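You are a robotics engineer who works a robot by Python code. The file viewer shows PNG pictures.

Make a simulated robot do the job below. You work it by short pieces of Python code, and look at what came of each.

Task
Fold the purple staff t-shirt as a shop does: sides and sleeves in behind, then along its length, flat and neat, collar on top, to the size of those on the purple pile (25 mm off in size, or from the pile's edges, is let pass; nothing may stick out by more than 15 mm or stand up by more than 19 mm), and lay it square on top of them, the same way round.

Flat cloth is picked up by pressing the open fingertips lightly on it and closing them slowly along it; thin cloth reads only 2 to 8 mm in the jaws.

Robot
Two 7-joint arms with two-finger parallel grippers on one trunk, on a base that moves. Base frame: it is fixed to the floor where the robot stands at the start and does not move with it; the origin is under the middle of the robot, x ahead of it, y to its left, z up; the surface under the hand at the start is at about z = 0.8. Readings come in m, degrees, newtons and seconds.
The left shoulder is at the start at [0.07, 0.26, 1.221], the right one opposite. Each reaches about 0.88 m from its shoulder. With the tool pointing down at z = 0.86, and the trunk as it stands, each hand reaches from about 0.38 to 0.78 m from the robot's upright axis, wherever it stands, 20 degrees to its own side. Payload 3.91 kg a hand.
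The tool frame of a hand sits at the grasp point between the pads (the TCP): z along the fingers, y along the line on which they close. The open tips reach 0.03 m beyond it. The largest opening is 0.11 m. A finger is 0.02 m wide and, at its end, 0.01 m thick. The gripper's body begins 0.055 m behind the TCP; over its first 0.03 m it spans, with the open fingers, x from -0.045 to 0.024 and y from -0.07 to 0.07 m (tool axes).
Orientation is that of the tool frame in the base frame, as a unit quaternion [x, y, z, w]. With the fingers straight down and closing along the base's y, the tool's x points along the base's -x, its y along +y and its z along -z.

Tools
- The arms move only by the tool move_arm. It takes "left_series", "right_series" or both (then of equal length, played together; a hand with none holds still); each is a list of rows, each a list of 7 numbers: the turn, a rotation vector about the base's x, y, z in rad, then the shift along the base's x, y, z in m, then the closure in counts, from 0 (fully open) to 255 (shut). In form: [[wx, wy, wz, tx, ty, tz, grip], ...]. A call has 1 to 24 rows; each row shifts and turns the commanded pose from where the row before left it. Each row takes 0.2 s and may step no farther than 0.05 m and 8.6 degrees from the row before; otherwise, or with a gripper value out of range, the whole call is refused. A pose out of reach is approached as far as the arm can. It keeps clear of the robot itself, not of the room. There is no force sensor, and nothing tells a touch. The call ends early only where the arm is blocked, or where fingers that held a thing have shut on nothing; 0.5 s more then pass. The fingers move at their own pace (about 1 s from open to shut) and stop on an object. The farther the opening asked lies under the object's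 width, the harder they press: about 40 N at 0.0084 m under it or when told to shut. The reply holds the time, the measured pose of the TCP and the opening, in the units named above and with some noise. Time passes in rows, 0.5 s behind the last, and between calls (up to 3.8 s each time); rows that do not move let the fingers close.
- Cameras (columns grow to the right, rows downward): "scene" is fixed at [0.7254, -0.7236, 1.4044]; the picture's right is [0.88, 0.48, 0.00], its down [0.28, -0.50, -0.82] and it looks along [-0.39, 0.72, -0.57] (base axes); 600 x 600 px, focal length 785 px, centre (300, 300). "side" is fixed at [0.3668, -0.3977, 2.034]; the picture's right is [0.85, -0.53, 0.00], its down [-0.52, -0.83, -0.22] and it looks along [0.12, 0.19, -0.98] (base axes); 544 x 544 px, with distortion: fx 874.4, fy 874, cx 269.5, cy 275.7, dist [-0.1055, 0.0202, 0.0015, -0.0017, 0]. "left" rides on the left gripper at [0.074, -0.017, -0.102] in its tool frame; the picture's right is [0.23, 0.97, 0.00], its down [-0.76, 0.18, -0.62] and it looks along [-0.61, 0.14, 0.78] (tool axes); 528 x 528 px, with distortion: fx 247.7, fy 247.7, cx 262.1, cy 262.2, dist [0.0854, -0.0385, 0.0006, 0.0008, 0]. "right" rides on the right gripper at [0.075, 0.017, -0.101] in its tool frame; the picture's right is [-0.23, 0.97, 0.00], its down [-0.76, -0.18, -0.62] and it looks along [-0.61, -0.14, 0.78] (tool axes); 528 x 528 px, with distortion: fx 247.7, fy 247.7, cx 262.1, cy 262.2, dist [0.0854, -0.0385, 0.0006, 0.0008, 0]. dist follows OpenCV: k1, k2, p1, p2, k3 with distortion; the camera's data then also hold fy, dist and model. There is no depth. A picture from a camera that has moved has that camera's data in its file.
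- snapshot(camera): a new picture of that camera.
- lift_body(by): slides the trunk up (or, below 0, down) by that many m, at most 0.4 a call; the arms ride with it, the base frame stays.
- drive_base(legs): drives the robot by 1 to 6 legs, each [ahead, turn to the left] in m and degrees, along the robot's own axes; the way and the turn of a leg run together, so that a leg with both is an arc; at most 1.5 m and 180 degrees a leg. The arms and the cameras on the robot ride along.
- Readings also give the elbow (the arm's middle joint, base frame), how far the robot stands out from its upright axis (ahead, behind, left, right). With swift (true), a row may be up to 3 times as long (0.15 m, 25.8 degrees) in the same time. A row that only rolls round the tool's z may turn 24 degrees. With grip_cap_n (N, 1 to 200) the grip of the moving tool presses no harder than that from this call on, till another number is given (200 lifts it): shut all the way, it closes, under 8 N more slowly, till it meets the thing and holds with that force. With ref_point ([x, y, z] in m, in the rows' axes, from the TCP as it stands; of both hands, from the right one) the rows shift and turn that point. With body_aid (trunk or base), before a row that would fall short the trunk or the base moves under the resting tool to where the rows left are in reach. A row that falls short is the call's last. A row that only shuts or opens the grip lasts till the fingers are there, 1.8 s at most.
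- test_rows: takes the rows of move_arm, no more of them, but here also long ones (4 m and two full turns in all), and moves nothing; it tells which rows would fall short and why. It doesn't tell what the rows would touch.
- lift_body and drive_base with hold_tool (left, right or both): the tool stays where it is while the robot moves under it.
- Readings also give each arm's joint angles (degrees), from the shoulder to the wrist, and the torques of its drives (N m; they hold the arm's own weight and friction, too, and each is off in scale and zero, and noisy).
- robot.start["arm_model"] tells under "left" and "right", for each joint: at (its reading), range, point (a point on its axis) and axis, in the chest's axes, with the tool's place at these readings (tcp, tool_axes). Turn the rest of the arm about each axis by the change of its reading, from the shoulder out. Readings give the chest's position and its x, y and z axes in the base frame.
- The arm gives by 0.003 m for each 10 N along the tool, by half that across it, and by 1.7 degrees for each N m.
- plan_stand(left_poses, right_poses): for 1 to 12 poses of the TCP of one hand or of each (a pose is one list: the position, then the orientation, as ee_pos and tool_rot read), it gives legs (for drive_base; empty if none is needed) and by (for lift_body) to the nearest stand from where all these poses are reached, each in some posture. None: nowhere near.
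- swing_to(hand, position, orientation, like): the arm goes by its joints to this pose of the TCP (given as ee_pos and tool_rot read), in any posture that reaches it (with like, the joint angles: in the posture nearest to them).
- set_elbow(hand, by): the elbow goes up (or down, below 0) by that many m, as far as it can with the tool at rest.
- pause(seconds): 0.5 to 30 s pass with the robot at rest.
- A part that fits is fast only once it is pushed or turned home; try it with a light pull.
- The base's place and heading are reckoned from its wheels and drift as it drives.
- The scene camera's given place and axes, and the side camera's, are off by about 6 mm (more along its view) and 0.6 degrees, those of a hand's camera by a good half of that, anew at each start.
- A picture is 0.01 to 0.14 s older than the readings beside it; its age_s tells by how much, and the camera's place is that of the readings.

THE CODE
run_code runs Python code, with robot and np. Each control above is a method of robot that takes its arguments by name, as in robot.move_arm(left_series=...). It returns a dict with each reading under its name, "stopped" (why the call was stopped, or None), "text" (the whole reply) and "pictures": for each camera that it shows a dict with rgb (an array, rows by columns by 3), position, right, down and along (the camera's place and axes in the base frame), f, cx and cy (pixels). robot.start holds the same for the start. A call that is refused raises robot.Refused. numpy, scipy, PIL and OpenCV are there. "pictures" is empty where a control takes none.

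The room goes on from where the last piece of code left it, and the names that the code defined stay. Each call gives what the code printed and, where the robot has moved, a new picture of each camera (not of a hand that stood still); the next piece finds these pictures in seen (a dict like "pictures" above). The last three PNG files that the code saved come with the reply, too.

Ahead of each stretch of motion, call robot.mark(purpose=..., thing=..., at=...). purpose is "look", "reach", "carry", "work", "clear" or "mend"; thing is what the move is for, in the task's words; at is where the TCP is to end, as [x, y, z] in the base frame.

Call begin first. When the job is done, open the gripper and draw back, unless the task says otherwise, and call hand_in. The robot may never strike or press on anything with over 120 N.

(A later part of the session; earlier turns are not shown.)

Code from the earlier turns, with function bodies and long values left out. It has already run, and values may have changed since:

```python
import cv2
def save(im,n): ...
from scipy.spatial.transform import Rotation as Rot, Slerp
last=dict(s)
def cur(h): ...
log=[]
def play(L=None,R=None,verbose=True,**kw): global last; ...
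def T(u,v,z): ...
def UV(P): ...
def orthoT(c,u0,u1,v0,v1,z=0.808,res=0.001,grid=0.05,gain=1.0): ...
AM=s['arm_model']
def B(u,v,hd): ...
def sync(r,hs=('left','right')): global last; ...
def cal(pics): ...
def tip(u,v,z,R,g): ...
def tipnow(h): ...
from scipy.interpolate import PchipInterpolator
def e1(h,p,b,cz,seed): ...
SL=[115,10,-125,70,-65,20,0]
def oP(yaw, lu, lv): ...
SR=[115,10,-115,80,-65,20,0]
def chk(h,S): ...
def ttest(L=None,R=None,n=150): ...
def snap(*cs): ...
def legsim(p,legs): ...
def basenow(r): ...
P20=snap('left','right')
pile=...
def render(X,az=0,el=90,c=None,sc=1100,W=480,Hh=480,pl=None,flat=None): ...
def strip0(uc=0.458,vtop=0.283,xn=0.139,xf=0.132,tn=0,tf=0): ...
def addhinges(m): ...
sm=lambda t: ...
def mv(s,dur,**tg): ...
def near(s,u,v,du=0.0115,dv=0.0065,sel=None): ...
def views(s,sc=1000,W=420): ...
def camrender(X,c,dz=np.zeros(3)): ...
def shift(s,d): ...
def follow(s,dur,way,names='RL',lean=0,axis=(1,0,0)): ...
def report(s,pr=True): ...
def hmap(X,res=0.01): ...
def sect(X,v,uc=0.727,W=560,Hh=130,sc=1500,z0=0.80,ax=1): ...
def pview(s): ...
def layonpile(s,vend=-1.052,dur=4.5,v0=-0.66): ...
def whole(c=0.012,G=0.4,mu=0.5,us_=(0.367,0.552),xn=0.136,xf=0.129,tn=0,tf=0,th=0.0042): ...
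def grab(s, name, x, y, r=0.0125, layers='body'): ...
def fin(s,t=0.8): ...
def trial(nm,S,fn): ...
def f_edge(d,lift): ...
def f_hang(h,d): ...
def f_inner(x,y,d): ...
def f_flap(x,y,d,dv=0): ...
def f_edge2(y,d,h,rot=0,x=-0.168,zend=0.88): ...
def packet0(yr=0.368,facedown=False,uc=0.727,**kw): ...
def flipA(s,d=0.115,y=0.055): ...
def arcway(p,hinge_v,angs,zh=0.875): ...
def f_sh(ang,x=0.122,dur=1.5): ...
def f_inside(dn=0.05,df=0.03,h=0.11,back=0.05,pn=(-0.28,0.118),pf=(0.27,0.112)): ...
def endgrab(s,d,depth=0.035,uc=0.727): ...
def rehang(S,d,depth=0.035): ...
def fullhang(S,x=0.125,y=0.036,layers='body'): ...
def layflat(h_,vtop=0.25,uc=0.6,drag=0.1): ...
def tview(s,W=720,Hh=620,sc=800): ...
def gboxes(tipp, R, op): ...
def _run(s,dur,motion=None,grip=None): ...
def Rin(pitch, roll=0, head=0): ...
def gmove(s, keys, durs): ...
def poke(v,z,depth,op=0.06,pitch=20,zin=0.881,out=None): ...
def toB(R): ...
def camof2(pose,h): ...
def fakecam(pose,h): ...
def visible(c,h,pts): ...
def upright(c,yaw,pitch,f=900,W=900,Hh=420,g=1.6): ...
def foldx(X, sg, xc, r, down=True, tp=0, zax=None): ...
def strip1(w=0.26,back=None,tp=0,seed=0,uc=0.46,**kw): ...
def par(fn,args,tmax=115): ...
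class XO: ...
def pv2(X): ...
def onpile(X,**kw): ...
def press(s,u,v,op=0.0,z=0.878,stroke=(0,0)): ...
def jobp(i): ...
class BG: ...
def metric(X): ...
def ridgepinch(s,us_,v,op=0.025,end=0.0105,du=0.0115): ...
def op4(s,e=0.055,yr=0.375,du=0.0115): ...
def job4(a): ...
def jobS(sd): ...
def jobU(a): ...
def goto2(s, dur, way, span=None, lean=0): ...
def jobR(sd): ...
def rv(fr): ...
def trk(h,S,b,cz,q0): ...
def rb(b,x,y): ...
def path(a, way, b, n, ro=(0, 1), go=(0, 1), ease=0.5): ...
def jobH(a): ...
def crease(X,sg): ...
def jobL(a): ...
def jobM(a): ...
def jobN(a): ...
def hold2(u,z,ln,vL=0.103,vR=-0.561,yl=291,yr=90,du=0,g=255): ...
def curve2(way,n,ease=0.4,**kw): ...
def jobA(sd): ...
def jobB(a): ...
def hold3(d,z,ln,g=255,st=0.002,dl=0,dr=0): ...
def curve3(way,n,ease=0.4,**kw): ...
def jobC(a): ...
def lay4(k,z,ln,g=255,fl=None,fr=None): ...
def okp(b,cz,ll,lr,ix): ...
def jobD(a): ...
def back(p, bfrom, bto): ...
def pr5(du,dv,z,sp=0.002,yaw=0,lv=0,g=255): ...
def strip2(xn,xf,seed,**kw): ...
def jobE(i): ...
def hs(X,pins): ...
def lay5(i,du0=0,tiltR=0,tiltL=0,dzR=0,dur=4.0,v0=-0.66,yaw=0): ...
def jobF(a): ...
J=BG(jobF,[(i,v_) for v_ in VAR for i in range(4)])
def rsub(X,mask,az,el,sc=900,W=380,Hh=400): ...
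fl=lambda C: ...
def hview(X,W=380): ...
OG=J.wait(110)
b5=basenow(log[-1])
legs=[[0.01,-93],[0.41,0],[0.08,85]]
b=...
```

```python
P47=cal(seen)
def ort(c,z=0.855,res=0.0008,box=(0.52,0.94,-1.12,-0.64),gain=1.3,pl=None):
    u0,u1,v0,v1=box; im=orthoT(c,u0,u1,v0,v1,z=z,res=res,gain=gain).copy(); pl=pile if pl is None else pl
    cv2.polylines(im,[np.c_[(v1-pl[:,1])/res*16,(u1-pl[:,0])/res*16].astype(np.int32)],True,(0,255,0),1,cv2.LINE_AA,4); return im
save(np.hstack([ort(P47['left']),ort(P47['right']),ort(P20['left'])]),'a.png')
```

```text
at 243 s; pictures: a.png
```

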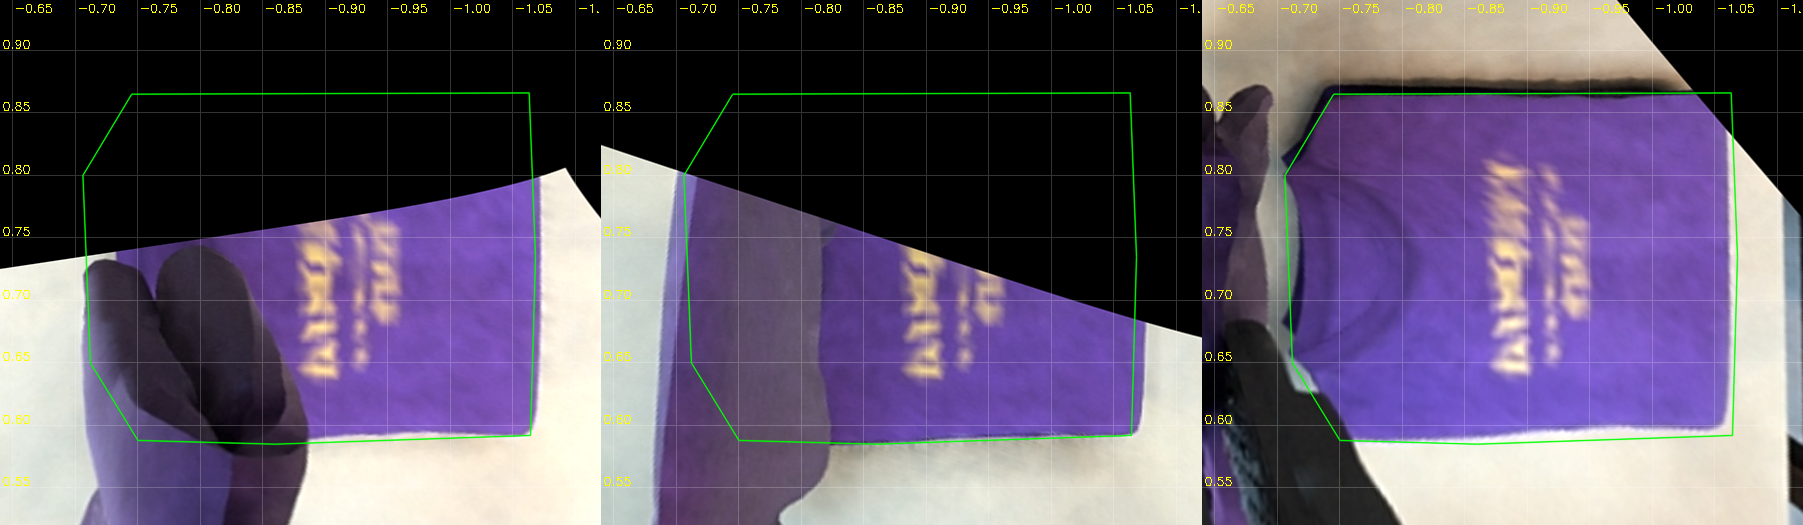

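```python
pile0=pile.copy(); pile=pile0+[-0.002,-0.008]
for l_ in log:
    if 95<l_['time_s']<122:
        tp=[UV(np.array(l_[h+'_ee_pos'])+Rot.from_quat(l_[h+'_tool_rot']).apply([0,0,0.03])).round(3).tolist() for h in ('left','right')]
        if tp[0][1]<-1.0: print(l_['time_s'],tp,l_['left_width'],np.round(basenow(l_),3))
b6=basenow(log[-1]); qL,qR=log[-1]['left_joint angles'],log[-1]['right_joint angles']
UC=0.728
def pp(v,z,lv=0,dl=0,du=0,g=255,yaw=0):
    # both grips: v, fingertip height, lean toward the collar, common lean along u
    return tip(UC+du+0.063,v+0.063*np.radians(yaw),z,oP(180+yaw,-9+dl,lv),g),tip(UC+du-0.063,v-0.063*np.radians(yaw),z+0.0005,oP(180+yaw,13+dl,lv),g)
def cpp(way,n,ease=0.4):
    w=np.array(way,float); l=np.r_[0,np.cumsum(np.linalg.norm(np.diff(w[:,:2],axis=0),axis=1))]; f=PchipInterpolator(l/l[-1],w)
    o=[pp(*f(t*(1-ease)+ease*sm(t))) for t in np.arange(1,n+1)/n]; return [x[0] for x in o],[x[1] for x in o]
for dl in (0,6):
    W_a=[[-0.668,1.215,0,dl],[-0.667,1.165,0,dl],[-0.684,1.137,1,dl],[-0.743,1.105,3,dl],[-0.773,1.083,4,dl],[-0.853,1.027,7,dl]]
    La,Ra=cpp(W_a,10); print(dl,trk('left',La,b6,1.248,qL),trk('right',Ra,b6,1.248,qR))
    print([round(1000*e1('left',p,B(*b6),1.248,SL)[0]) for p in La],[round(1000*e1('right',p,B(*b6),1.248,SR)[0]) for p in Ra])
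    W_b=[[-0.853,1.027,7,dl],[-0.968,0.94,11,dl+4],[-1.023,0.893,13,dl+6],[-1.053,0.87,14,dl+6]]; Lb,Rb_=cpp(W_b,7)
    for lg in ([0.02,-30],[0.03,-36],[0.03,-42]):
        b=legsim(b6,[lg]); print('  ',lg,np.round(b,3),[round(1000*e1('left',p,B(*b),1.248,SL)[0]) for p in [La[-1]]+Lb],[round(1000*e1('right',p,B(*b),1.248,SR)[0]) for p in [Ra[-1]]+Rb_])
```

```text
116.2 [[0.82, -1.039, 0.878], [0.634, -1.041, 0.878]] 0.0077 [  0.19   -0.794 -41.553]
117.8 [[0.82, -1.049, 0.869], [0.635, -1.049, 0.87]] 0.007 [  0.188  -0.791 -41.54 ]
119.5 [[0.822, -1.049, 0.916], [0.635, -1.05, 0.915]] 0.0602 [  0.19   -0.794 -41.553]
0 (0.0562, [44, 3, 3, 41, 4, 45, 125], [114, -20, -144, 53, -45, 59, -3]) (0.0001, [33, 3, 33, 29, 19, 75, 158], [117, 12, -114, 115, -58, 3, 10])
[18, 11, 6, 7, 11, 16, 22, 33, 45, 56] [0, 0, 0, 0, 0, 0, 0, 0, 0, 0]
   [0.02, -30] [  0.186  -0.782 -31.898] [0, 0, 0, 0, 0, 1, 20, 36] [0, 0, 0, 0, 0, 0, 0, 0]
   [0.03, -36] [  0.194  -0.786 -37.898] [0, 0, 0, 0, 0, 0, 0, 9] [26, 9, 0, 0, 0, 0, 0, 0]
   [0.03, -42] [  0.194  -0.788 -43.898] [0, 0, 0, 0, 0, 0, 0, 0] [59, 42, 20, 0, 0, 0, 0, 0]
6 (0.0448, [40, 3, 3, 46, 16, 49, 138], [112, -20, -133, 51, -62, 46, -14]) (0.0, [31, 4, 32, 25, 20, 82, 153], [117, 11, -115, 119, -59, -5, 15])
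[0, 0, 0, 0, 0, 0, 6, 20, 34, 45] [0, 0, 0, 0, 0, 0, 0, 0, 0, 0]
   [0.02, -30] [  0.186  -0.782 -31.898] [0, 0, 0, 0, 0, 0, 8, 25] [0, 0, 0, 0, 0, 0, 0, 0]
   [0.03, -36] [  0.194  -0.786 -37.898] [0, 0, 0, 0, 0, 0, 0, 0] [17, 0, 0, 0, 0, 0, 0, 0]
   [0.03, -42] [  0.194  -0.788 -43.898] [0, 0, 0, 0, 0, 0, 0, 0] [48, 31, 7, 0, 0, 0, 0, 0]
at 243 s; pictures: none, as the robot has not moved
```

```python
import inspect
print(pile, UC)
print(tipnow('left'),tipnow('right'))
```

```text
[[ 0.798 -0.714]
 [ 0.863 -0.753]
 [ 0.864 -1.071]
 [ 0.733 -1.076]
 [ 0.59  -1.072]
 [ 0.583 -0.868]
 [ 0.586 -0.758]
 [ 0.648 -0.72 ]] 0.728
[ 0.66920072 -0.76702364  1.2485914 ] [ 0.54331524 -0.7556598   1.24996606]
at 243 s; pictures: none, as the robot has not moved
```

```python
S=snap('left','right','scene','side')
print(last['text'])
a=np.hstack([S['left']['rgb'],S['right']['rgb']]); save(a,'a.png')
b=np.hstack([S['scene']['rgb'][:544,:],S['side']['rgb']]); save(b,'b.png')
print(basenow(last))
```

```text
time_s: 242.6
left_ee_pos: [0.3972, -0.9412, 1.2782]
left_tool_rot: [0.977, -0.198, -0.078, -0.021]
left_width: 0.007
left_joint angles: [141.2, -10.4, -131.0, 69.7, -69.4, 72.6, -23.1]
left_joint torques: [19.42, 8.03, 1.43, -8.65, -0.26, -0.02, 0.12]
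left_elbow: [0.269, -0.74, 1.522]
right_ee_pos: [0.2709, -0.8857, 1.2792]
right_tool_rot: [0.974, -0.198, 0.11, 0.026]
right_width: 0.0072
right_joint angles: [147.6, -2.8, -95.8, 106.6, -68.1, 40.4, 27.3]
right_joint torques: [8.84, 8.79, 4.04, -7.45, -0.07, -0.24, 0.08]
right_elbow: [0.098, -1.082, 1.565]
trunk travel left (down, up): [-0.758, 0.182]
robot x, y, heading: [-0.0844, -0.7898, -20.4]
stands out: [0.62, 0.28, 0.33, 0.32]
chest position: [-0.0869, -0.789, 1.2483]
chest axes: [[0.9379, -0.3469, 0.0001], [0.3469, 0.9379, 0.0006], [-0.0003, -0.0005, 1.0]]
[ 0.16658976 -0.77609307 -1.89786423]
at 245 s; pictures: a.png, b.png
```

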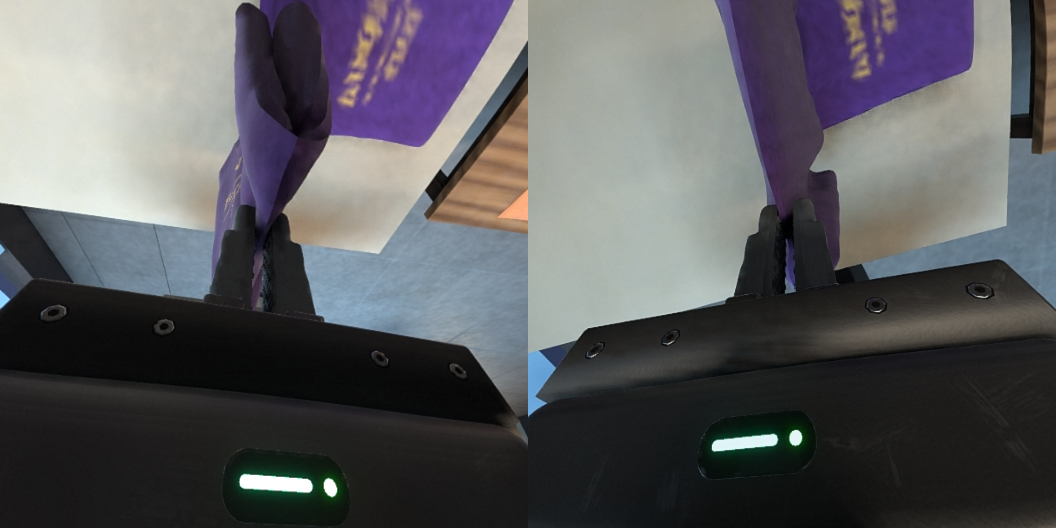

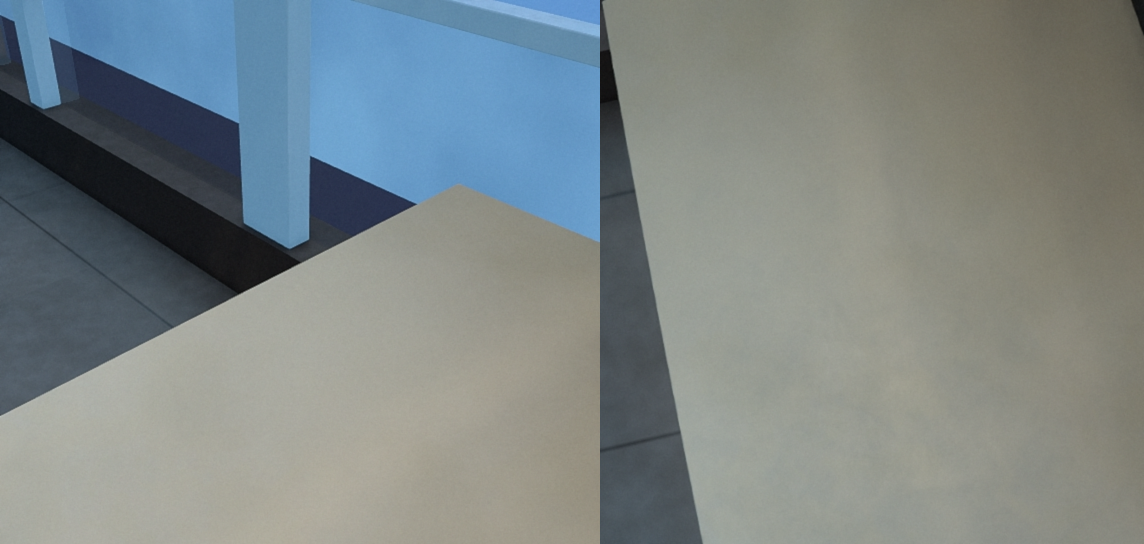

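```python
def tp(r,h):
    R=Rot.from_quat(r[h+'_tool_rot']); return UV(np.array(r[h+'_ee_pos'])+R.apply([0,0,0.03])).round(3)
for i,r in enumerate(log):
    try: print(i,r['time_s'],tp(r,'left'),tp(r,'right'),r['left_width'],r['right_width'],basenow(r).round(3),round(r['chest position'][2],3))
    except Exception as e: print(i,e)
print(SL,SR)
```

```text
0 2.6 [0.307 0.076 1.112] [ 0.538 -0.565  1.151] 0.11 0.11 [ 0.  -0.  18.4] 1.22
1 6.9 [0.308 0.076 1.111] [ 0.595 -0.221  0.94 ] 0.11 0.11 [ 0.  -0.  18.4] 1.22
2 11.3 [0.395 0.382 0.94 ] [ 0.595 -0.22   0.94 ] 0.11 0.11 [ 0.   0.  18.4] 1.22
3 13.4 [0.495 0.239 0.94 ] [ 0.496 -0.396  0.94 ] 0.11 0.11 [0.    0.    0.039] 1.22
4 15.2 [0.499 0.24  0.807] [ 0.505 -0.393  0.807] 0.0496 0.0503 [0.    0.    0.039] 1.222
5 15.9 [0.499 0.24  0.803] [ 0.505 -0.393  0.803] 0.0496 0.0502 [-0.001  0.     0.039] 1.222
6 16.3 [0.499 0.24  0.802] [ 0.505 -0.394  0.802] 0.0496 0.0502 [-0.002  0.     0.039] 1.222
7 25.2 [0.499 0.239 0.803] [ 0.505 -0.393  0.803] 0.0046 0.0041 [-0.001  0.     0.039] 1.222
8 28.5 [0.61  0.242 1.055] [ 0.615 -0.394  1.056] 0.0044 0.0041 [0.    0.    0.039] 1.22
9 34.0 [0.326 0.241 0.812] [ 0.33  -0.394  0.813] 0.0044 0.0041 [0.001 0.    0.045] 1.221
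10 35.8 [0.332 0.241 0.857] [ 0.337 -0.395  0.856] 0.0505 0.05 [0.    0.    0.034] 1.219
11 38.3 [0.601 0.236 0.851] [ 0.601 -0.397  0.85 ] 0.0505 0.05 [-0.    -0.     0.039] 1.22
12 39.7 [0.601 0.236 0.803] [ 0.6   -0.396  0.803] 0.0505 0.05 [-0.001  0.     0.039] 1.22
13 42.2 [0.579 0.235 0.803] [ 0.578 -0.396  0.803] 0.004 0.0042 [-0.001  0.     0.039] 1.22
14 46.3 [0.349 0.24  1.052] [ 0.348 -0.4    1.052] 0.004 0.0041 [-0.     0.     0.039] 1.22
15 52.2 [0.585 0.236 0.816] [ 0.583 -0.396  0.816] 0.0039 0.0041 [ 0.    -0.     0.039] 1.22
16 55.0 [0.589 0.219 0.896] [ 0.548 -0.349  0.9  ] 0.0601 0.0603 [0.    0.    0.039] 1.22
17 57.6 [0.58  0.089 0.9  ] [ 0.364 -0.094  0.9  ] 0.0601 0.0603 [ 0.    -0.     0.039] 1.22
18 61.1 [ 0.58 -0.09  0.9 ] [ 0.365 -0.092  0.899] 0.0601 0.0603 [  0.      0.    -17.679] 1.22
19 62.9 [ 0.552 -0.081  0.805] [ 0.367 -0.083  0.805] 0.0601 0.0602 [-1.0000e-03  0.0000e+00 -1.7651e+01] 1.22
20 65.4 [ 0.551 -0.057  0.805] [ 0.366 -0.058  0.805] 0.0083 0.0068 [-1.0000e-03 -0.0000e+00 -1.7659e+01] 1.219
21 68.3 [ 0.552 -0.032  1.   ] [ 0.366 -0.035  1.   ] 0.008 0.0068 [  0.      0.    -17.651] 1.219
22 71.8 [ 0.552 -0.015  1.241] [ 0.366 -0.017  1.24 ] 0.008 0.0068 [  0.      0.    -17.651] 1.219
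23 74.3 [ 0.552 -0.015  1.246] [ 0.366 -0.018  1.233] 0.008 0.0067 [  0.     -0.    -17.651] 1.219
24 76.2 [ 0.555 -0.016  1.24 ] [ 0.364 -0.017  1.24 ] 0.0079 0.0068 [  0.     -0.    -17.651] 1.219
25 85.7 [ 0.041 -1.72   1.24 ] [-0.009 -1.536  1.239] 0.0076 0.0065 [-8.5000e-02 -1.1800e+00 -9.3013e+01] 1.219
26 87.1 [ 0.041 -1.719  1.269] [-0.009 -1.536  1.269] 0.0076 0.0065 [-8.4000e-02 -1.1800e+00 -9.3039e+01] 1.249
27 95.2 [ 0.739 -0.715  1.27 ] [ 0.552 -0.749  1.27 ] 0.0076 0.0063 [ 0.191 -0.794 -7.837] 1.249
28 99.5 [ 0.821 -0.659  1.215] [ 0.631 -0.662  1.214] 0.0075 0.0062 [ 0.191 -0.794 -7.832] 1.249
29 104.8 [ 0.829 -0.764  1.083] [ 0.64  -0.766  1.083] 0.0075 0.006 [ 0.191 -0.794 -7.832] 1.249
30 106.9 [ 0.826 -0.841  1.027] [ 0.637 -0.843  1.027] 0.0075 0.006 [ 0.191 -0.794 -7.832] 1.248
31 112.9 [ 0.826 -0.849  1.027] [ 0.636 -0.849  1.027] 0.0075 0.006 [  0.191  -0.794 -41.566] 1.248
32 116.2 [ 0.82  -1.039  0.878] [ 0.634 -1.041  0.878] 0.0077 0.006 [  0.19   -0.794 -41.553] 1.248
33 117.8 [ 0.82  -1.049  0.869] [ 0.635 -1.049  0.87 ] 0.007 0.0066 [  0.188  -0.791 -41.54 ] 1.251
34 119.5 [ 0.822 -1.049  0.916] [ 0.635 -1.05   0.915] 0.0602 0.0598 [  0.19   -0.794 -41.553] 1.25
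35 121.6 [ 0.821 -0.983  1.03 ] [ 0.635 -0.985  1.03 ] 0.0602 0.0598 [  0.191  -0.794 -41.561] 1.248
36 124.8 [ 0.843 -0.709  1.031] [ 0.674 -0.786  1.03 ] 0.0602 0.0598 [  0.191  -0.794 -17.404] 1.248
37 128.6 [ 0.801 -0.64   0.889] [ 0.674 -0.786  1.03 ] 0.0853 0.0598 [  0.191  -0.794 -17.404] 1.25
38 130.9 [ 0.582 -0.672  0.87 ] [ 0.674 -0.786  1.03 ] 0.0912 0.0598 [  0.191  -0.794 -17.401] 1.248
39 135.8 [ 0.781 -0.717  1.06 ] [ 0.541 -1.081  1.11 ] 0.0401 0.0508 [  0.191  -0.794 -17.401] 1.249
40 142.4 [ 0.52  -0.613  1.06 ] [ 0.105 -0.748  1.11 ] 0.0401 0.0508 [ 1.0000e-02 -3.0500e-01 -5.5911e+01] 1.249
41 144.4 [ 0.635 -0.732  0.9  ] [ 0.105 -0.749  1.11 ] 0.0401 0.0508 [ 9.0000e-03 -3.0600e-01 -5.5911e+01] 1.249
42 145.7 [ 0.629 -0.714  0.863] [ 0.104 -0.747  1.11 ] 0.0401 0.0508 [ 9.0000e-03 -3.0500e-01 -5.5913e+01] 1.249
43 150.8 [ 0.629 -0.654  0.903] [ 0.105 -0.748  1.11 ] 0.0026 0.0508 [ 9.0000e-03 -3.0600e-01 -5.5918e+01] 1.248
44 153.4 [ 0.612 -0.477  0.885] [ 0.105 -0.748  1.11 ] 0.0026 0.0508 [ 1.0000e-02 -3.0600e-01 -5.5918e+01] 1.248
45 156.6 [0.491 0.094 0.885] [ 0.429 -0.477  1.109] 0.0026 0.0508 [ 0.01  -0.306 -0.269] 1.248
46 159.8 [0.494 0.094 0.885] [ 0.6   -0.522  0.803] 0.0026 0.039 [ 0.009 -0.305 -0.323] 1.248
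47 168.2 [0.494 0.094 0.886] [ 0.6   -0.522  0.803] 0.0026 0.0047 [ 0.009 -0.305 -0.318] 1.247
48 171.9 [0.831 0.099 1.31 ] [ 0.83  -0.556  1.31 ] 0.0026 0.0024 [ 0.01  -0.306 -0.323] 1.248
49 176.6 [0.305 0.1   0.816] [ 0.306 -0.555  0.815] 0.0026 0.0023 [ 0.009 -0.306 -0.318] 1.248
50 179.6 [0.508 0.062 0.876] [ 0.488 -0.552  0.876] 0.0496 0.0503 [ 0.009 -0.305 -0.318] 1.248
51 184.7 [0.499 0.065 0.803] [ 0.479 -0.556  0.803] 0.0032 0.0033 [ 0.008 -0.306 -0.318] 1.246
52 187.6 [0.314 0.075 1.055] [ 0.295 -0.55   1.055] 0.0032 0.0033 [ 0.01  -0.305 -0.318] 1.248
53 192.0 [0.512 0.081 0.872] [ 0.528 -0.545  0.872] 0.0032 0.0033 [ 0.009 -0.305 -0.318] 1.249
54 194.9 [0.567 0.083 0.875] [ 0.594 -0.543  0.874] 0.0363 0.0363 [ 0.01  -0.305 -0.318] 1.248
55 204.6 [0.549 0.075 0.804] [ 0.576 -0.534  0.803] 0.0051 0.004 [ 0.008 -0.306 -0.318] 1.248
56 207.0 [0.521 0.076 0.926] [ 0.547 -0.537  0.924] 0.005 0.0039 [ 0.01  -0.305 -0.318] 1.248
57 210.9 [0.656 0.081 0.876] [ 0.682 -0.532  0.875] 0.0365 0.0366 [ 0.009 -0.305 -0.323] 1.248
58 214.6 [ 0.515 -0.264  0.901] [ 0.392 -0.254  0.899] 0.0585 0.0596 [ 0.01  -0.306 -0.318] 1.248
59 216.3 [ 0.599 -0.214  0.901] [ 0.476 -0.216  0.9  ] 0.0585 0.0596 [ 0.099 -0.302  4.874] 1.248
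60 227.7 [ 0.598 -0.233  0.806] [ 0.474 -0.237  0.807] 0.0075 0.0083 [ 0.099 -0.302  4.879] 1.251
61 231.8 [ 0.599 -0.233  1.248] [ 0.473 -0.237  1.25 ] 0.0074 0.008 [ 0.101 -0.302  4.879] 1.248
62 242.6 [ 0.669 -0.767  1.249] [ 0.543 -0.756  1.25 ] 0.007 0.0072 [ 0.167 -0.776 -1.898] 1.248
[115, 10, -125, 70, -65, 20, 0] [115, 10, -115, 80, -65, 20, 0]
at 245 s; pictures: none, as the robot has not moved
```

```python
b0=basenow(last); qL=last['left_joint angles']; qR=last['right_joint angles']
def way(dl):
    return [[-0.668,1.215,0,dl],[-0.667,1.165,0,dl],[-0.684,1.137,1,dl],[-0.743,1.105,3,dl],[-0.773,1.083,4,dl],[-0.81,1.057,5.5,dl],[-0.853,1.027,7,dl],[-0.91,0.984,9,dl],[-0.968,0.94,11,dl],[-1.023,0.893,13,dl],[-1.057,0.87,14,dl]]
import time; t0=time.time()
for dl in (6,11):
  for leg in ([0,0],[0.02,-6],[0.025,-10],[0.028,-14],[0.03,-20],[0.03,-26],[0.03,-32],[0.03,-36]):
    b=legsim(b0,[leg]); o=[]
    for h,k,q in (('left',0,qL),('right',1,qR)):
        s=''; qq=np.array(q,float)
        for w in way(dl):
            e,qq=e1(h,pp(*w)[k],B(*b),1.248,qq); rg=np.array(AM[h]['range']); mg=np.minimum(qq-rg[:,0],rg[:,1]-qq).min()
            s+='#' if e<0.001 and mg>3 else ('+' if e<0.001 else '.')
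        o.append(s)
    print(dl,leg,b.round(3),o)
print(time.time()-t0)
```

```text
6 [0, 0] [ 0.167 -0.776 -1.898] ['.###+......', '###########']
6 [0.02, -6] [ 0.187 -0.778 -7.898] ['######.....', '...########']
6 [0.025, -10] [  0.191  -0.779 -11.898] ['#######....', '...########']
6 [0.028, -14] [  0.194  -0.78  -15.898] ['########...', '...########']
6 [0.03, -20] [  0.196  -0.782 -21.898] ['########...', '....+######']
6 [0.03, -26] [  0.195  -0.784 -27.898] ['#########..', '.....+#####']
6 [0.03, -32] [  0.195  -0.785 -33.898] ['.+#######..', '......+####']
6 [0.03, -36] [  0.194  -0.786 -37.898] ['..+#######.', '.......####']
11 [0, 0] [ 0.167 -0.776 -1.898] ['#####......', '###########']
11 [0.02, -6] [ 0.187 -0.778 -7.898] ['#######....', '...########']
11 [0.025, -10] [  0.191  -0.779 -11.898] ['#######....', '...########']
11 [0.028, -14] [  0.194  -0.78  -15.898] ['########...', '...########']
11 [0.03, -20] [  0.196  -0.782 -21.898] ['#########..', '....+######']
11 [0.03, -26] [  0.195  -0.784 -27.898] ['#########..', '.....+#####']
11 [0.03, -32] [  0.195  -0.785 -33.898] ['+#########.', '......#####']
11 [0.03, -36] [  0.194  -0.786 -37.898] ['..########.', '.......####']
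3.7429990768432617
at 245 s; pictures: none, as the robot has not moved
```

```python
print(AM['left']['range'],AM['right']['range'])
for leg,dl in (([0,0],8),([0.02,-6],8),([0.03,-39],11)):
    b=legsim(b0,[leg])
    for h,k,q in (('left',0,qL),('right',1,qR)):
        qq=np.array(q,float); print(leg,h)
        for w in way(dl):
            e,qq=e1(h,pp(*w)[k],B(*b),1.248,qq); print('  ',w[:2],round(e,4),qq.astype(int))
```

```text
[[-66.0, 170.0], [-23.0, 147.0], [-147.0, 147.0], [2.0, 144.0], [-84.0, 84.0], [-115.0, 115.0], [-172.0, 172.0]] [[-66.0, 170.0], [-23.0, 147.0], [-147.0, 147.0], [2.0, 144.0], [-84.0, 84.0], [-115.0, 115.0], [-172.0, 172.0]]
[0, 0] left
   [-0.668, 1.215] 0.0001 [ 132   -6 -144   57  -67   66  -34]
   [-0.667, 1.165] 0.0 [ 128   -1 -136   63  -67   55  -29]
   [-0.684, 1.137] 0.0 [ 125   -2 -134   63  -67   51  -27]
   [-0.743, 1.105] 0.0 [ 120  -12 -136   55  -67   53  -24]
   [-0.773, 1.083] 0.0001 [ 117  -17 -139   50  -66   55  -22]
   [-0.81, 1.057] 0.0132 [ 117  -20 -142   52  -55   55  -12]
   [-0.853, 1.027] 0.0406 [ 110  -20 -130   49  -67   42  -17]
   [-0.91, 0.984] 0.0793 [ 101  -20 -113   46  -77   22  -21]
   [-0.968, 0.94] 0.1223 [  93  -20 -101   45  -78    5  -23]
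   [-1.023, 0.893] 0.1666 [ 84 -20 -93  44 -77  -8 -25]
   [-1.057, 0.87] 0.194 [ 80 -20 -88  44 -75 -16 -28]
[0, 0] right
   [-0.668, 1.215] 0.0 [ 142  -19 -110   80  -63   34   10]
   [-0.667, 1.165] 0.0 [ 136  -19 -109   84  -64   26   14]
   [-0.684, 1.137] 0.0 [ 132  -16 -109   90  -64   20   16]
   [-0.743, 1.105] 0.0 [ 128   -7 -110  104  -61   10   20]
   [-0.773, 1.083] 0.0 [ 126   -2 -112  110  -60    5   21]
   [-0.81, 1.057] 0.0 [ 123    4 -114  116  -59   -1   20]
   [-0.853, 1.027] 0.0 [ 118   11 -116  121  -58   -8   17]
   [-0.91, 0.984] 0.0 [ 111   21 -118  125  -57  -16    9]
   [-0.968, 0.94] 0.0 [ 103   34 -118  125  -54  -22   -5]
   [-1.023, 0.893] 0.0 [  94   45 -116  121  -48  -25  -22]
   [-1.057, 0.87] 0.0 [  88   52 -113  118  -45  -24  -32]
[0.02, -6] left
   [-0.668, 1.215] 0.0 [ 137    8 -137   75  -68   55  -25]
   [-0.667, 1.165] 0.0 [ 132   12 -132   80  -67   46  -20]
   [-0.684, 1.137] 0.0 [ 128   10 -130   81  -67   43  -17]
   [-0.743, 1.105] 0.0 [ 124    2 -129   75  -67   42  -14]
   [-0.773, 1.083] 0.0 [ 120   -3 -129   70  -67   42  -13]
   [-0.81, 1.057] 0.0 [ 117  -10 -131   62  -67   44  -13]
   [-0.853, 1.027] 0.0001 [ 112  -20 -137   50  -67   49  -14]
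   [-0.91, 0.984] 0.0384 [ 104  -20 -124   46  -74   34  -16]
   [-0.968, 0.94] 0.0819 [  95  -20 -110   43  -79   15  -18]
   [-1.023, 0.893] 0.1268 [ 87 -20 -99  41 -79  -1 -21]
   [-1.057, 0.87] 0.1545 [ 82 -20 -93  40 -78 -10 -23]
[0.02, -6] right
   [-0.668, 1.215] 0.0159 [136 -20 -97  79 -74  25   5]
   [-0.667, 1.165] 0.0176 [128 -20 -94  83 -77  16   8]
   [-0.684, 1.137] 0.0028 [124 -20 -94  85 -79  12   9]
   [-0.743, 1.105] 0.0 [ 124  -11 -102  100  -68    9   16]
   [-0.773, 1.083] 0.0 [ 123   -7 -106  107  -64    5   18]
   [-0.81, 1.057] 0.0 [ 121   -2 -109  113  -61   -1   18]
   [-0.853, 1.027] 0.0 [ 117    5 -112  118  -59   -7   16]
   [-0.91, 0.984] 0.0 [ 110   15 -115  122  -57  -16    8]
   [-0.968, 0.94] 0.0 [ 102   27 -116  123  -54  -22   -5]
   [-1.023, 0.893] 0.0 [  93   38 -115  120  -49  -24  -22]
   [-1.057, 0.87] 0.0 [  88   44 -113  117  -46  -23  -32]
[0.03, -39] left
   [-0.668, 1.215] 0.0542 [ 166   53 -144  120  -81   35    2]
   [-0.667, 1.165] 0.0407 [ 161   57 -144  123  -81   29    2]
   [-0.684, 1.137] 0.0175 [ 157   58 -144  122  -81   27    1]
   [-0.743, 1.105] 0.0 [ 146   52 -140  120  -76   25    7]
   [-0.773, 1.083] 0.0 [ 139   48 -137  118  -74   22   11]
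   [-0.81, 1.057] 0.0 [ 131   42 -134  114  -72   21   14]
   [-0.853, 1.027] 0.0 [ 124   36 -132  108  -70   19   16]
   [-0.91, 0.984] 0.0 [ 115   26 -130   98  -69   19   16]
   [-0.968, 0.94] 0.0 [ 107   16 -130   83  -68   21   13]
   [-1.023, 0.893] 0.0 [  98    4 -133   62  -69   27    7]
   [-1.057, 0.87] 0.0 [  92   -5 -139   42  -70   35    0]
[0.03, -39] right
   [-0.668, 1.215] 0.1469 [152 -20 -93  95 -36  23   9]
   [-0.667, 1.165] 0.1604 [143 -20 -92  98 -40  15   5]
   [-0.684, 1.137] 0.1525 [134 -20 -92  99 -45  10   1]
   [-0.743, 1.105] 0.1101 [121 -20 -91  98 -54   2  -6]
   [-0.773, 1.083] 0.0884 [114 -20 -91  97 -59  -2 -10]
   [-0.81, 1.057] 0.0596 [107 -20 -90  94 -64  -7 -14]
   [-0.853, 1.027] 0.0259 [100 -20 -90  91 -69 -11 -19]
   [-0.91, 0.984] 0.0 [ 97 -17 -97  90 -64 -12 -23]
   [-0.968, 0.94] 0.0 [  91   -8 -100   91  -58  -14  -32]
   [-1.023, 0.893] 0.0 [  85   -1 -103   88  -52  -13  -43]
   [-1.057, 0.87] 0.0 [  83    3 -103   85  -49  -11  -50]
at 245 s; pictures: none, as the robot has not moved
```

```python
def wayA(dl,l0): return [[-0.668,1.215,l0,dl],[-0.667,1.165,l0,dl],[-0.684,1.137,l0,dl],[-0.743,1.105,l0,dl],[-0.773,1.083,l0,dl],[-0.81,1.057,8,dl],[-0.853,1.027,8,dl],[-0.88,1.007,8,dl],[-0.90,0.992,8,dl]]
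def wayB(dl,le): return [[-0.853,1.027,8,dl],[-0.88,1.007,8,dl],[-0.90,0.992,8,dl],[-0.968,0.94,10,dl],[-1.023,0.893,le-1,dl],[-1.057,0.87,le,dl]]
def rng(b,W):
    o=[]
    for h,k,q in (('left',0,qL),('right',1,qR)):
        qq=np.array(q,float); s=[]
        for w in W:
            e,qq=e1(h,pp(*w)[k],B(*b),1.248,qq); s.append('%d'%qq[1] if e<0.001 else 'X%d'%(e*1000))
        o.append(' '.join(s))
    return o
for leg in ([0.0,-9],[0.0,-11],[0.01,-9],[0.01,-11],[0.025,-9],[0.025,-11]):
    b=legsim(b0,[leg])
    for dl in (7,11):
        for l0 in (8,12): print(leg,dl,l0,b.round(3),rng(b,wayA(dl,l0)))
for b in ([0.192,-0.785,-36],[0.192,-0.785,-39],[0.192,-0.79,-36],[0.192,-0.79,-39]):
    for dl in (7,11): print(b,dl,rng(b,wayB(dl,13)))
```

```text
[0.0, -9] 7 8 [  0.167  -0.776 -10.898] ['2 6 5 -1 -5 -11 -19 X11 X23', 'X4 X5 -19 -11 -7 -2 3 7 10']
[0.0, -9] 7 12 [  0.167  -0.776 -10.898] ['X6 2 2 -6 -10 -11 -19 X11 X23', '-18 -19 -16 -8 -4 -2 3 7 10']
[0.0, -9] 11 8 [  0.167  -0.776 -10.898] ['4 8 8 1 -3 -8 -16 X4 X16', 'X2 X4 -19 -11 -7 -3 3 7 10']
[0.0, -9] 11 12 [  0.167  -0.776 -10.898] ['1 5 4 -3 -7 -8 -16 X4 X16', '-18 -19 -16 -9 -5 -3 3 7 10']
[0.0, -11] 7 8 [  0.167  -0.776 -12.898] ['5 9 9 2 -2 -7 -15 X2 X12', 'X13 X14 X3 -12 -9 -4 2 5 8']
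[0.0, -11] 7 12 [  0.167  -0.776 -12.898] ['X4 5 5 -2 -6 -7 -15 X2 X12', '-20 -20 -18 -10 -6 -4 2 5 8']
[0.0, -11] 11 8 [  0.167  -0.776 -12.898] ['7 11 11 4 0 -5 -12 -18 X5', 'X11 X13 X2 -13 -9 -4 1 5 8']
[0.0, -11] 11 12 [  0.167  -0.776 -12.898] ['4 8 7 0 -4 -5 -12 -18 X5', '-20 -20 -18 -10 -6 -4 1 5 8']
[0.01, -9] 7 8 [  0.177  -0.777 -10.898] ['3 7 7 0 -4 -9 -17 X7 X18', 'X3 X4 -19 -11 -7 -2 3 7 10']
[0.01, -9] 7 12 [  0.177  -0.777 -10.898] ['X1 4 3 -4 -8 -9 -17 X7 X18', '-18 -18 -16 -8 -4 -3 3 7 10']
[0.01, -9] 11 8 [  0.177  -0.777 -10.898] ['6 10 9 2 -2 -7 -15 -20 X11', '-20 X3 -19 -11 -8 -3 3 6 9']
[0.01, -9] 11 12 [  0.177  -0.777 -10.898] ['2 6 5 -2 -6 -7 -15 -20 X11', '-18 -18 -16 -9 -5 -3 2 6 9']
[0.01, -11] 7 8 [  0.176  -0.777 -12.898] ['6 10 10 3 0 -6 -13 -19 X7', 'X12 X13 X2 -12 -9 -4 1 5 8']
[0.01, -11] 7 12 [  0.176  -0.777 -12.898] ['3 7 6 -1 -5 -6 -13 -19 X7', '-20 -20 -18 -10 -6 -4 1 5 8']
[0.01, -11] 11 8 [  0.176  -0.777 -12.898] ['9 12 12 5 1 -4 -11 -16 X1', 'X9 X13 X2 -13 -9 -5 1 5 7']
[0.01, -11] 11 12 [  0.176  -0.777 -12.898] ['5 9 8 1 -3 -4 -11 -16 X1', '-20 -20 -18 -10 -7 -5 1 4 7']
[0.025, -9] 7 8 [  0.191  -0.779 -10.898] ['5 9 8 2 -2 -7 -15 -20 X12', '-20 X3 -19 -11 -7 -3 3 6 9']
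[0.025, -9] 7 12 [  0.191  -0.779 -10.898] ['1 5 5 -2 -6 -7 -15 -20 X12', '-17 -18 -16 -8 -4 -3 3 6 9']
[0.025, -9] 11 8 [  0.191  -0.779 -10.898] ['8 11 10 3 0 -6 -13 -18 X4', '-20 X3 -19 -11 -8 -4 2 6 9']
[0.025, -9] 11 12 [  0.191  -0.779 -10.898] ['4 7 7 -1 -4 -6 -13 -18 X4', '-17 -18 -17 -9 -5 -4 2 6 9']
[0.025, -11] 7 8 [  0.191  -0.779 -12.898] ['8 12 11 5 1 -4 -11 -16 -20', 'X9 X12 X1 -12 -9 -4 1 5 8']
[0.025, -11] 7 12 [  0.191  -0.779 -12.898] ['4 8 8 1 -3 -4 -11 -16 -20', '-19 -20 -18 -10 -6 -5 1 5 7']
[0.025, -11] 11 8 [  0.191  -0.779 -12.898] ['10 14 13 6 3 -2 -9 -14 -18', 'X8 X12 X2 -13 -9 -5 0 4 7']
[0.025, -11] 11 12 [  0.191  -0.779 -12.898] ['7 10 9 2 -1 -2 -9 -14 -18', '-19 -20 -18 -11 -7 -5 0 4 7']
[0.192, -0.785, -36] 7 ['26 23 21 8 -6 X14', 'X2 -17 -15 -5 2 6']
[0.192, -0.785, -36] 11 ['26 23 21 9 -5 X6', '-20 -17 -14 -4 4 8']
[0.192, -0.785, -39] 7 ['31 28 26 14 1 X4', 'X17 -20 -18 -8 -1 2']
[0.192, -0.785, -39] 11 ['30 28 25 13 1 -9', 'X12 -19 -17 -7 0 4']
[0.192, -0.79, -36] 7 ['27 24 22 9 -5 X11', 'X6 -18 -16 -6 1 5']
[0.192, -0.79, -36] 11 ['27 24 21 9 -3 X3', 'X1 -17 -15 -5 3 7']
[0.192, -0.79, -39] 7 ['32 29 26 14 2 X1', 'X21 X3 -18 -9 -2 2']
[0.192, -0.79, -39] 11 ['31 28 26 14 2 -8', 'X16 -20 -17 -8 0 4']
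at 245 s; pictures: none, as the robot has not moved
```

```python
robot.mark(purpose='carry',thing='purple staff t-shirt',at=[float(x) for x in pp(-0.668,1.215,11,7)[0][0]])
r=robot.drive_base(legs=[[0.025,-10]],hold_tool='both'); sync(r); print(r['stopped'],basenow(r),tipnow('left'),tipnow('right'),r['left_joint angles'],r['right_joint angles'])
PL,PR=pp(-0.668,1.215,11,7)
L=path(cur('left'),[],PL,12); R=path(cur('right'),[],PR,12)
L2,R2=cpp([[-0.668,1.215,11,7],[-0.667,1.165,11,7],[-0.684,1.137,11,7],[-0.743,1.105,10,7],[-0.773,1.083,10,8],[-0.853,1.027,8,9],[-0.885,1.003,8,10]],12)
print(chk('left',L),chk('right',R)); print(ttest(L+L2,R+R2,600))
```

```text
None [  0.19160158  -0.77904925 -12.18348692] [ 0.66935331 -0.76933906  1.24801578] [ 0.5435957  -0.75735911  1.24968223] [141.8, 8.3, -119.5, 89.5, -75.0, 60.5, -9.6] [149.3, -10.2, -91.6, 101.7, -66.1, 41.2, 23.9]
(np.float64(1.3), np.float64(0.016)) (np.float64(1.3), np.float64(0.015))
right hand would fall short: row 7, 10, 11 (row 7: the arm would meet the robot's body; short by 0.011 m and 1.0 degrees; another posture of the arm reaches the last pose; with body_aid the robot looks for a place from which the rows are in reach)
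at 248 s; pictures: scene, side
```

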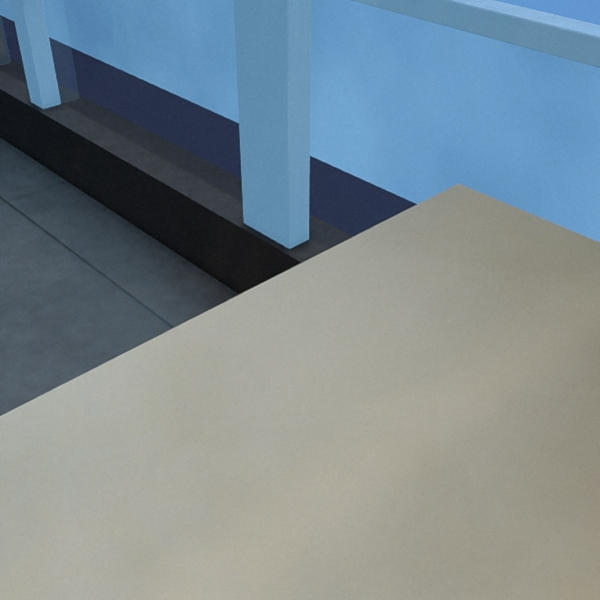

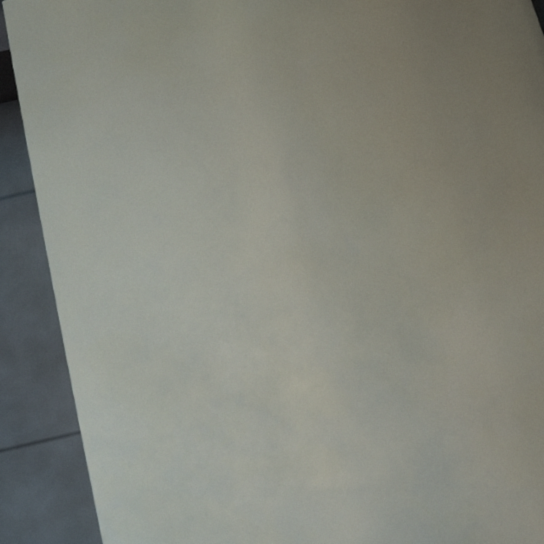

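```python
for l0,dl,v0 in ((11,7,-0.668),(14,7,-0.668),(14,10,-0.668),(17,7,-0.668),(17,10,-0.668),(20,10,-0.668),(14,10,-0.678),(11,10,-0.678)):
  for ro in ((0,0.55),):
    PL,PR=pp(v0,1.215,l0,dl)
    L=path(cur('left'),[],PL,12,ro=ro); R=path(cur('right'),[],PR,12,ro=ro)
    L2,R2=cpp([[v0,1.215,l0,dl],[v0+0.001,1.165,l0,dl],[-0.684,1.137,l0,dl],[-0.743,1.105,11,dl],[-0.773,1.083,10,9],[-0.853,1.027,8,10],[-0.885,1.003,8,10]],12)
    print(l0,dl,v0,ttest(L+L2,R+R2,330))
```

```text
11 7 -0.668 right hand would fall short: row 11 (row 11: the arm would meet the robot's body; short by 0.011 m and 0.0 degrees; another posture of the arm reaches the last pose; with body_aid the robot looks for a place from which the rows are in reach)
14 7 -0.668 ok
14 10 -0.668 ok
17 7 -0.668 ok
17 10 -0.668 ok
20 10 -0.668 ok
14 10 -0.678 ok
11 10 -0.678 right hand would fall short: row 12 (row 12: the arm would meet the robot's body; short by 0.007 m and 0.0 degrees; another posture of the arm reaches the last pose; with body_aid the robot looks for a place from which the rows are in reach)
at 249 s; pictures: scene, side
```

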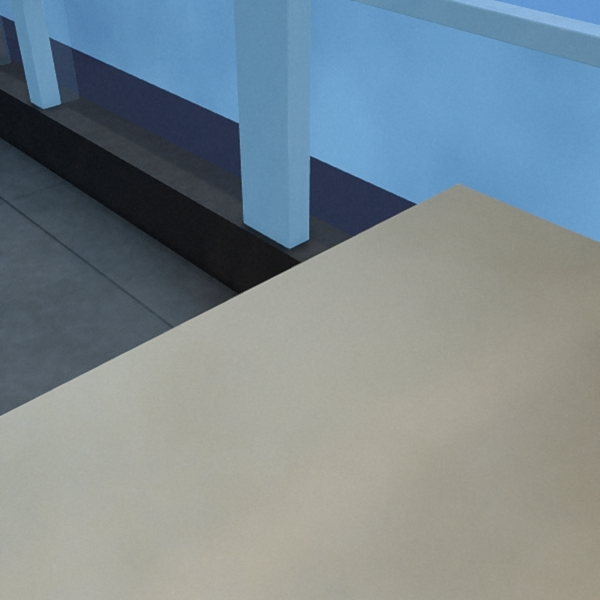

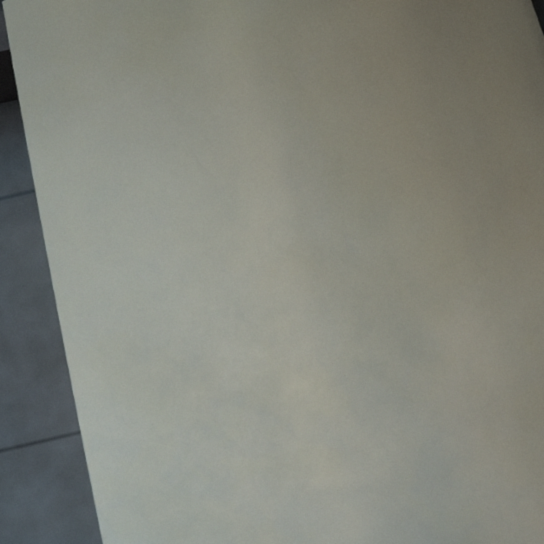

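```python
PL,PR=pp(-0.670,1.215,15,7)
def mid(h,P): 
    a=tipnow(h); b=UV(P[0]+P[1].apply([0,0,0.03])); m=a+0.6*(b-a); m[2]=1.24; return [m]
L=path(cur('left'),mid('left',PL),PL,12,ro=(0,0.6)); R=path(cur('right'),mid('right',PR),PR,12,ro=(0,0.6))
t=ttest(L,R,300); print(t)
if t=='ok':
    r=play(L,R); print(tipnow('left'),tipnow('right'),r['left_joint angles'],r['right_joint angles'])
```

```text
ok
t 252.5
left [0.5385, -0.8931, 1.2441] err [0.0009 0.     0.0001] ang 0.2 w 0.007 q [138.6, -0.3, -147.9, 74.9, -74.4, 58.1, -28.8] tq [20.76, 2.5, 1.13, -8.33, -0.77, -0.35, 0.04]
right [0.4076, -0.8491, 1.2426] err [ 0.0001  0.0002 -0.0001] ang 0.3 w 0.007 q [136.6, -16.1, -98.7, 85.5, -55.6, 23.9, 15.2] tq [11.1, 11.48, 4.4, -8.26, 0.33, -0.39, 0.08]
[ 0.791 -0.67   1.215] [ 0.665  -0.67    1.2155] [138.6, -0.3, -147.9, 74.9, -74.4, 58.1, -28.8] [136.6, -16.1, -98.7, 85.5, -55.6, 23.9, 15.2]
at 253 s; pictures: scene, right, left, side
```

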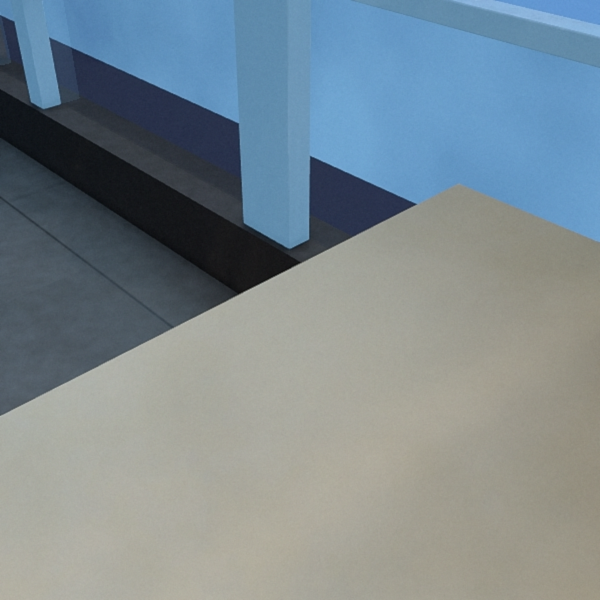

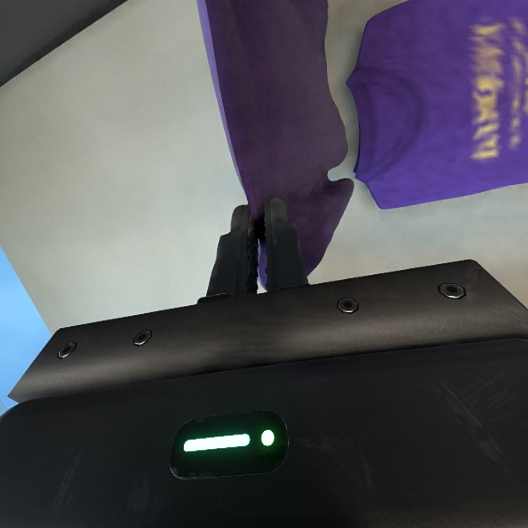

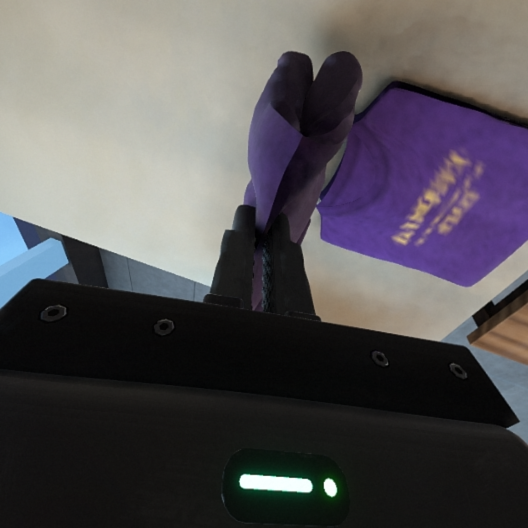

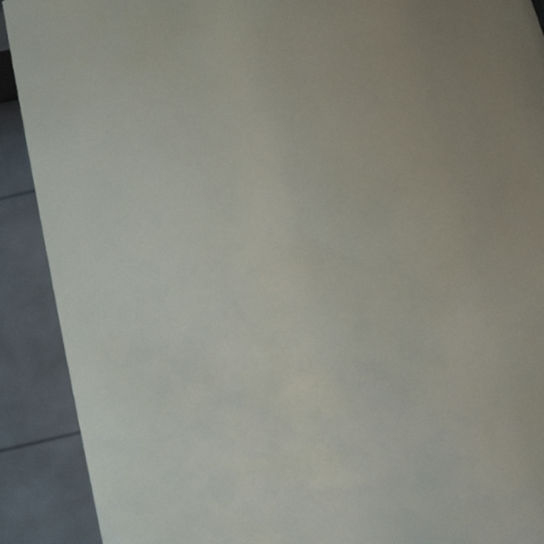

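```python
S1=cal(seen)
box=(0.50,0.96,-1.12,-0.58)
save(np.hstack([ort(S1['left'],z=0.855,box=box),ort(S1['right'],z=0.855,box=box)]),'a.png')
g=lambda c:(255*np.clip(c['rgb']/255.*1.5,0,1)**0.75).astype(np.uint8)
save(np.hstack([cv2.resize(g(S1['left'])[20:330,170:480],None,fx=2.4,fy=2.4,interpolation=cv2.INTER_CUBIC),cv2.resize(g(S1['right'])[0:310,170:480],None,fx=2.4,fy=2.4,interpolation=cv2.INTER_CUBIC)]),'b.png')
```

```text
at 253 s; pictures: a.png, b.png
```

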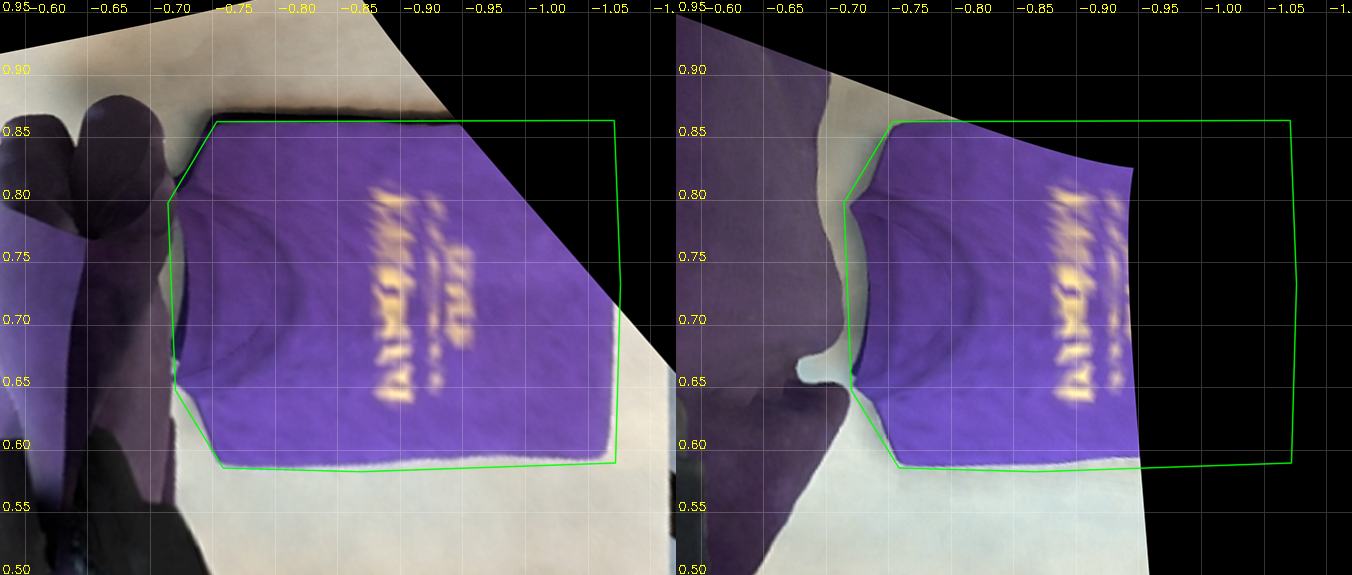

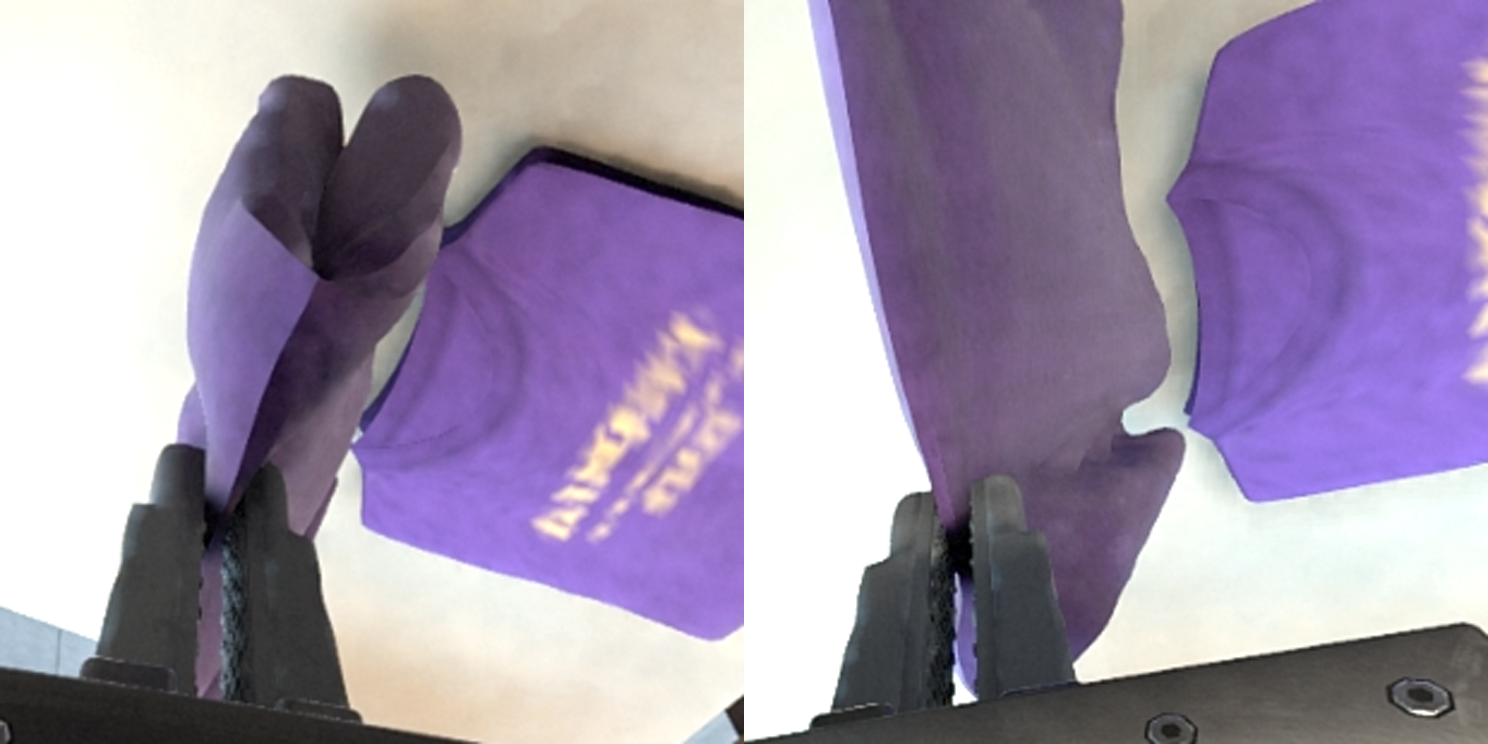

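```python
for l0,dl,v0 in ((18,7,-0.652),(20,7,-0.652),(20,9,-0.652),(22,9,-0.652),(18,9,-0.657),(17,9,-0.657)):
    W=[[-0.670,1.215,15,7],[v0-0.004,1.209,l0,dl],[v0,1.19,l0,dl],[v0-0.003,1.163,l0,dl],[-0.682,1.137,15,dl],[-0.743,1.105,11,dl],[-0.775,1.083,10,9],[-0.855,1.027,8,10],[-0.885,1.005,8,10]]
    L2,R2=cpp(W,24)
    print(l0,dl,v0,ttest(L2,R2,330))
```

```text
18 7 -0.652 ok
20 7 -0.652 ok
20 9 -0.652 ok
22 9 -0.652 ok
18 9 -0.657 ok
17 9 -0.657 ok
at 253 s; pictures: scene, side
```

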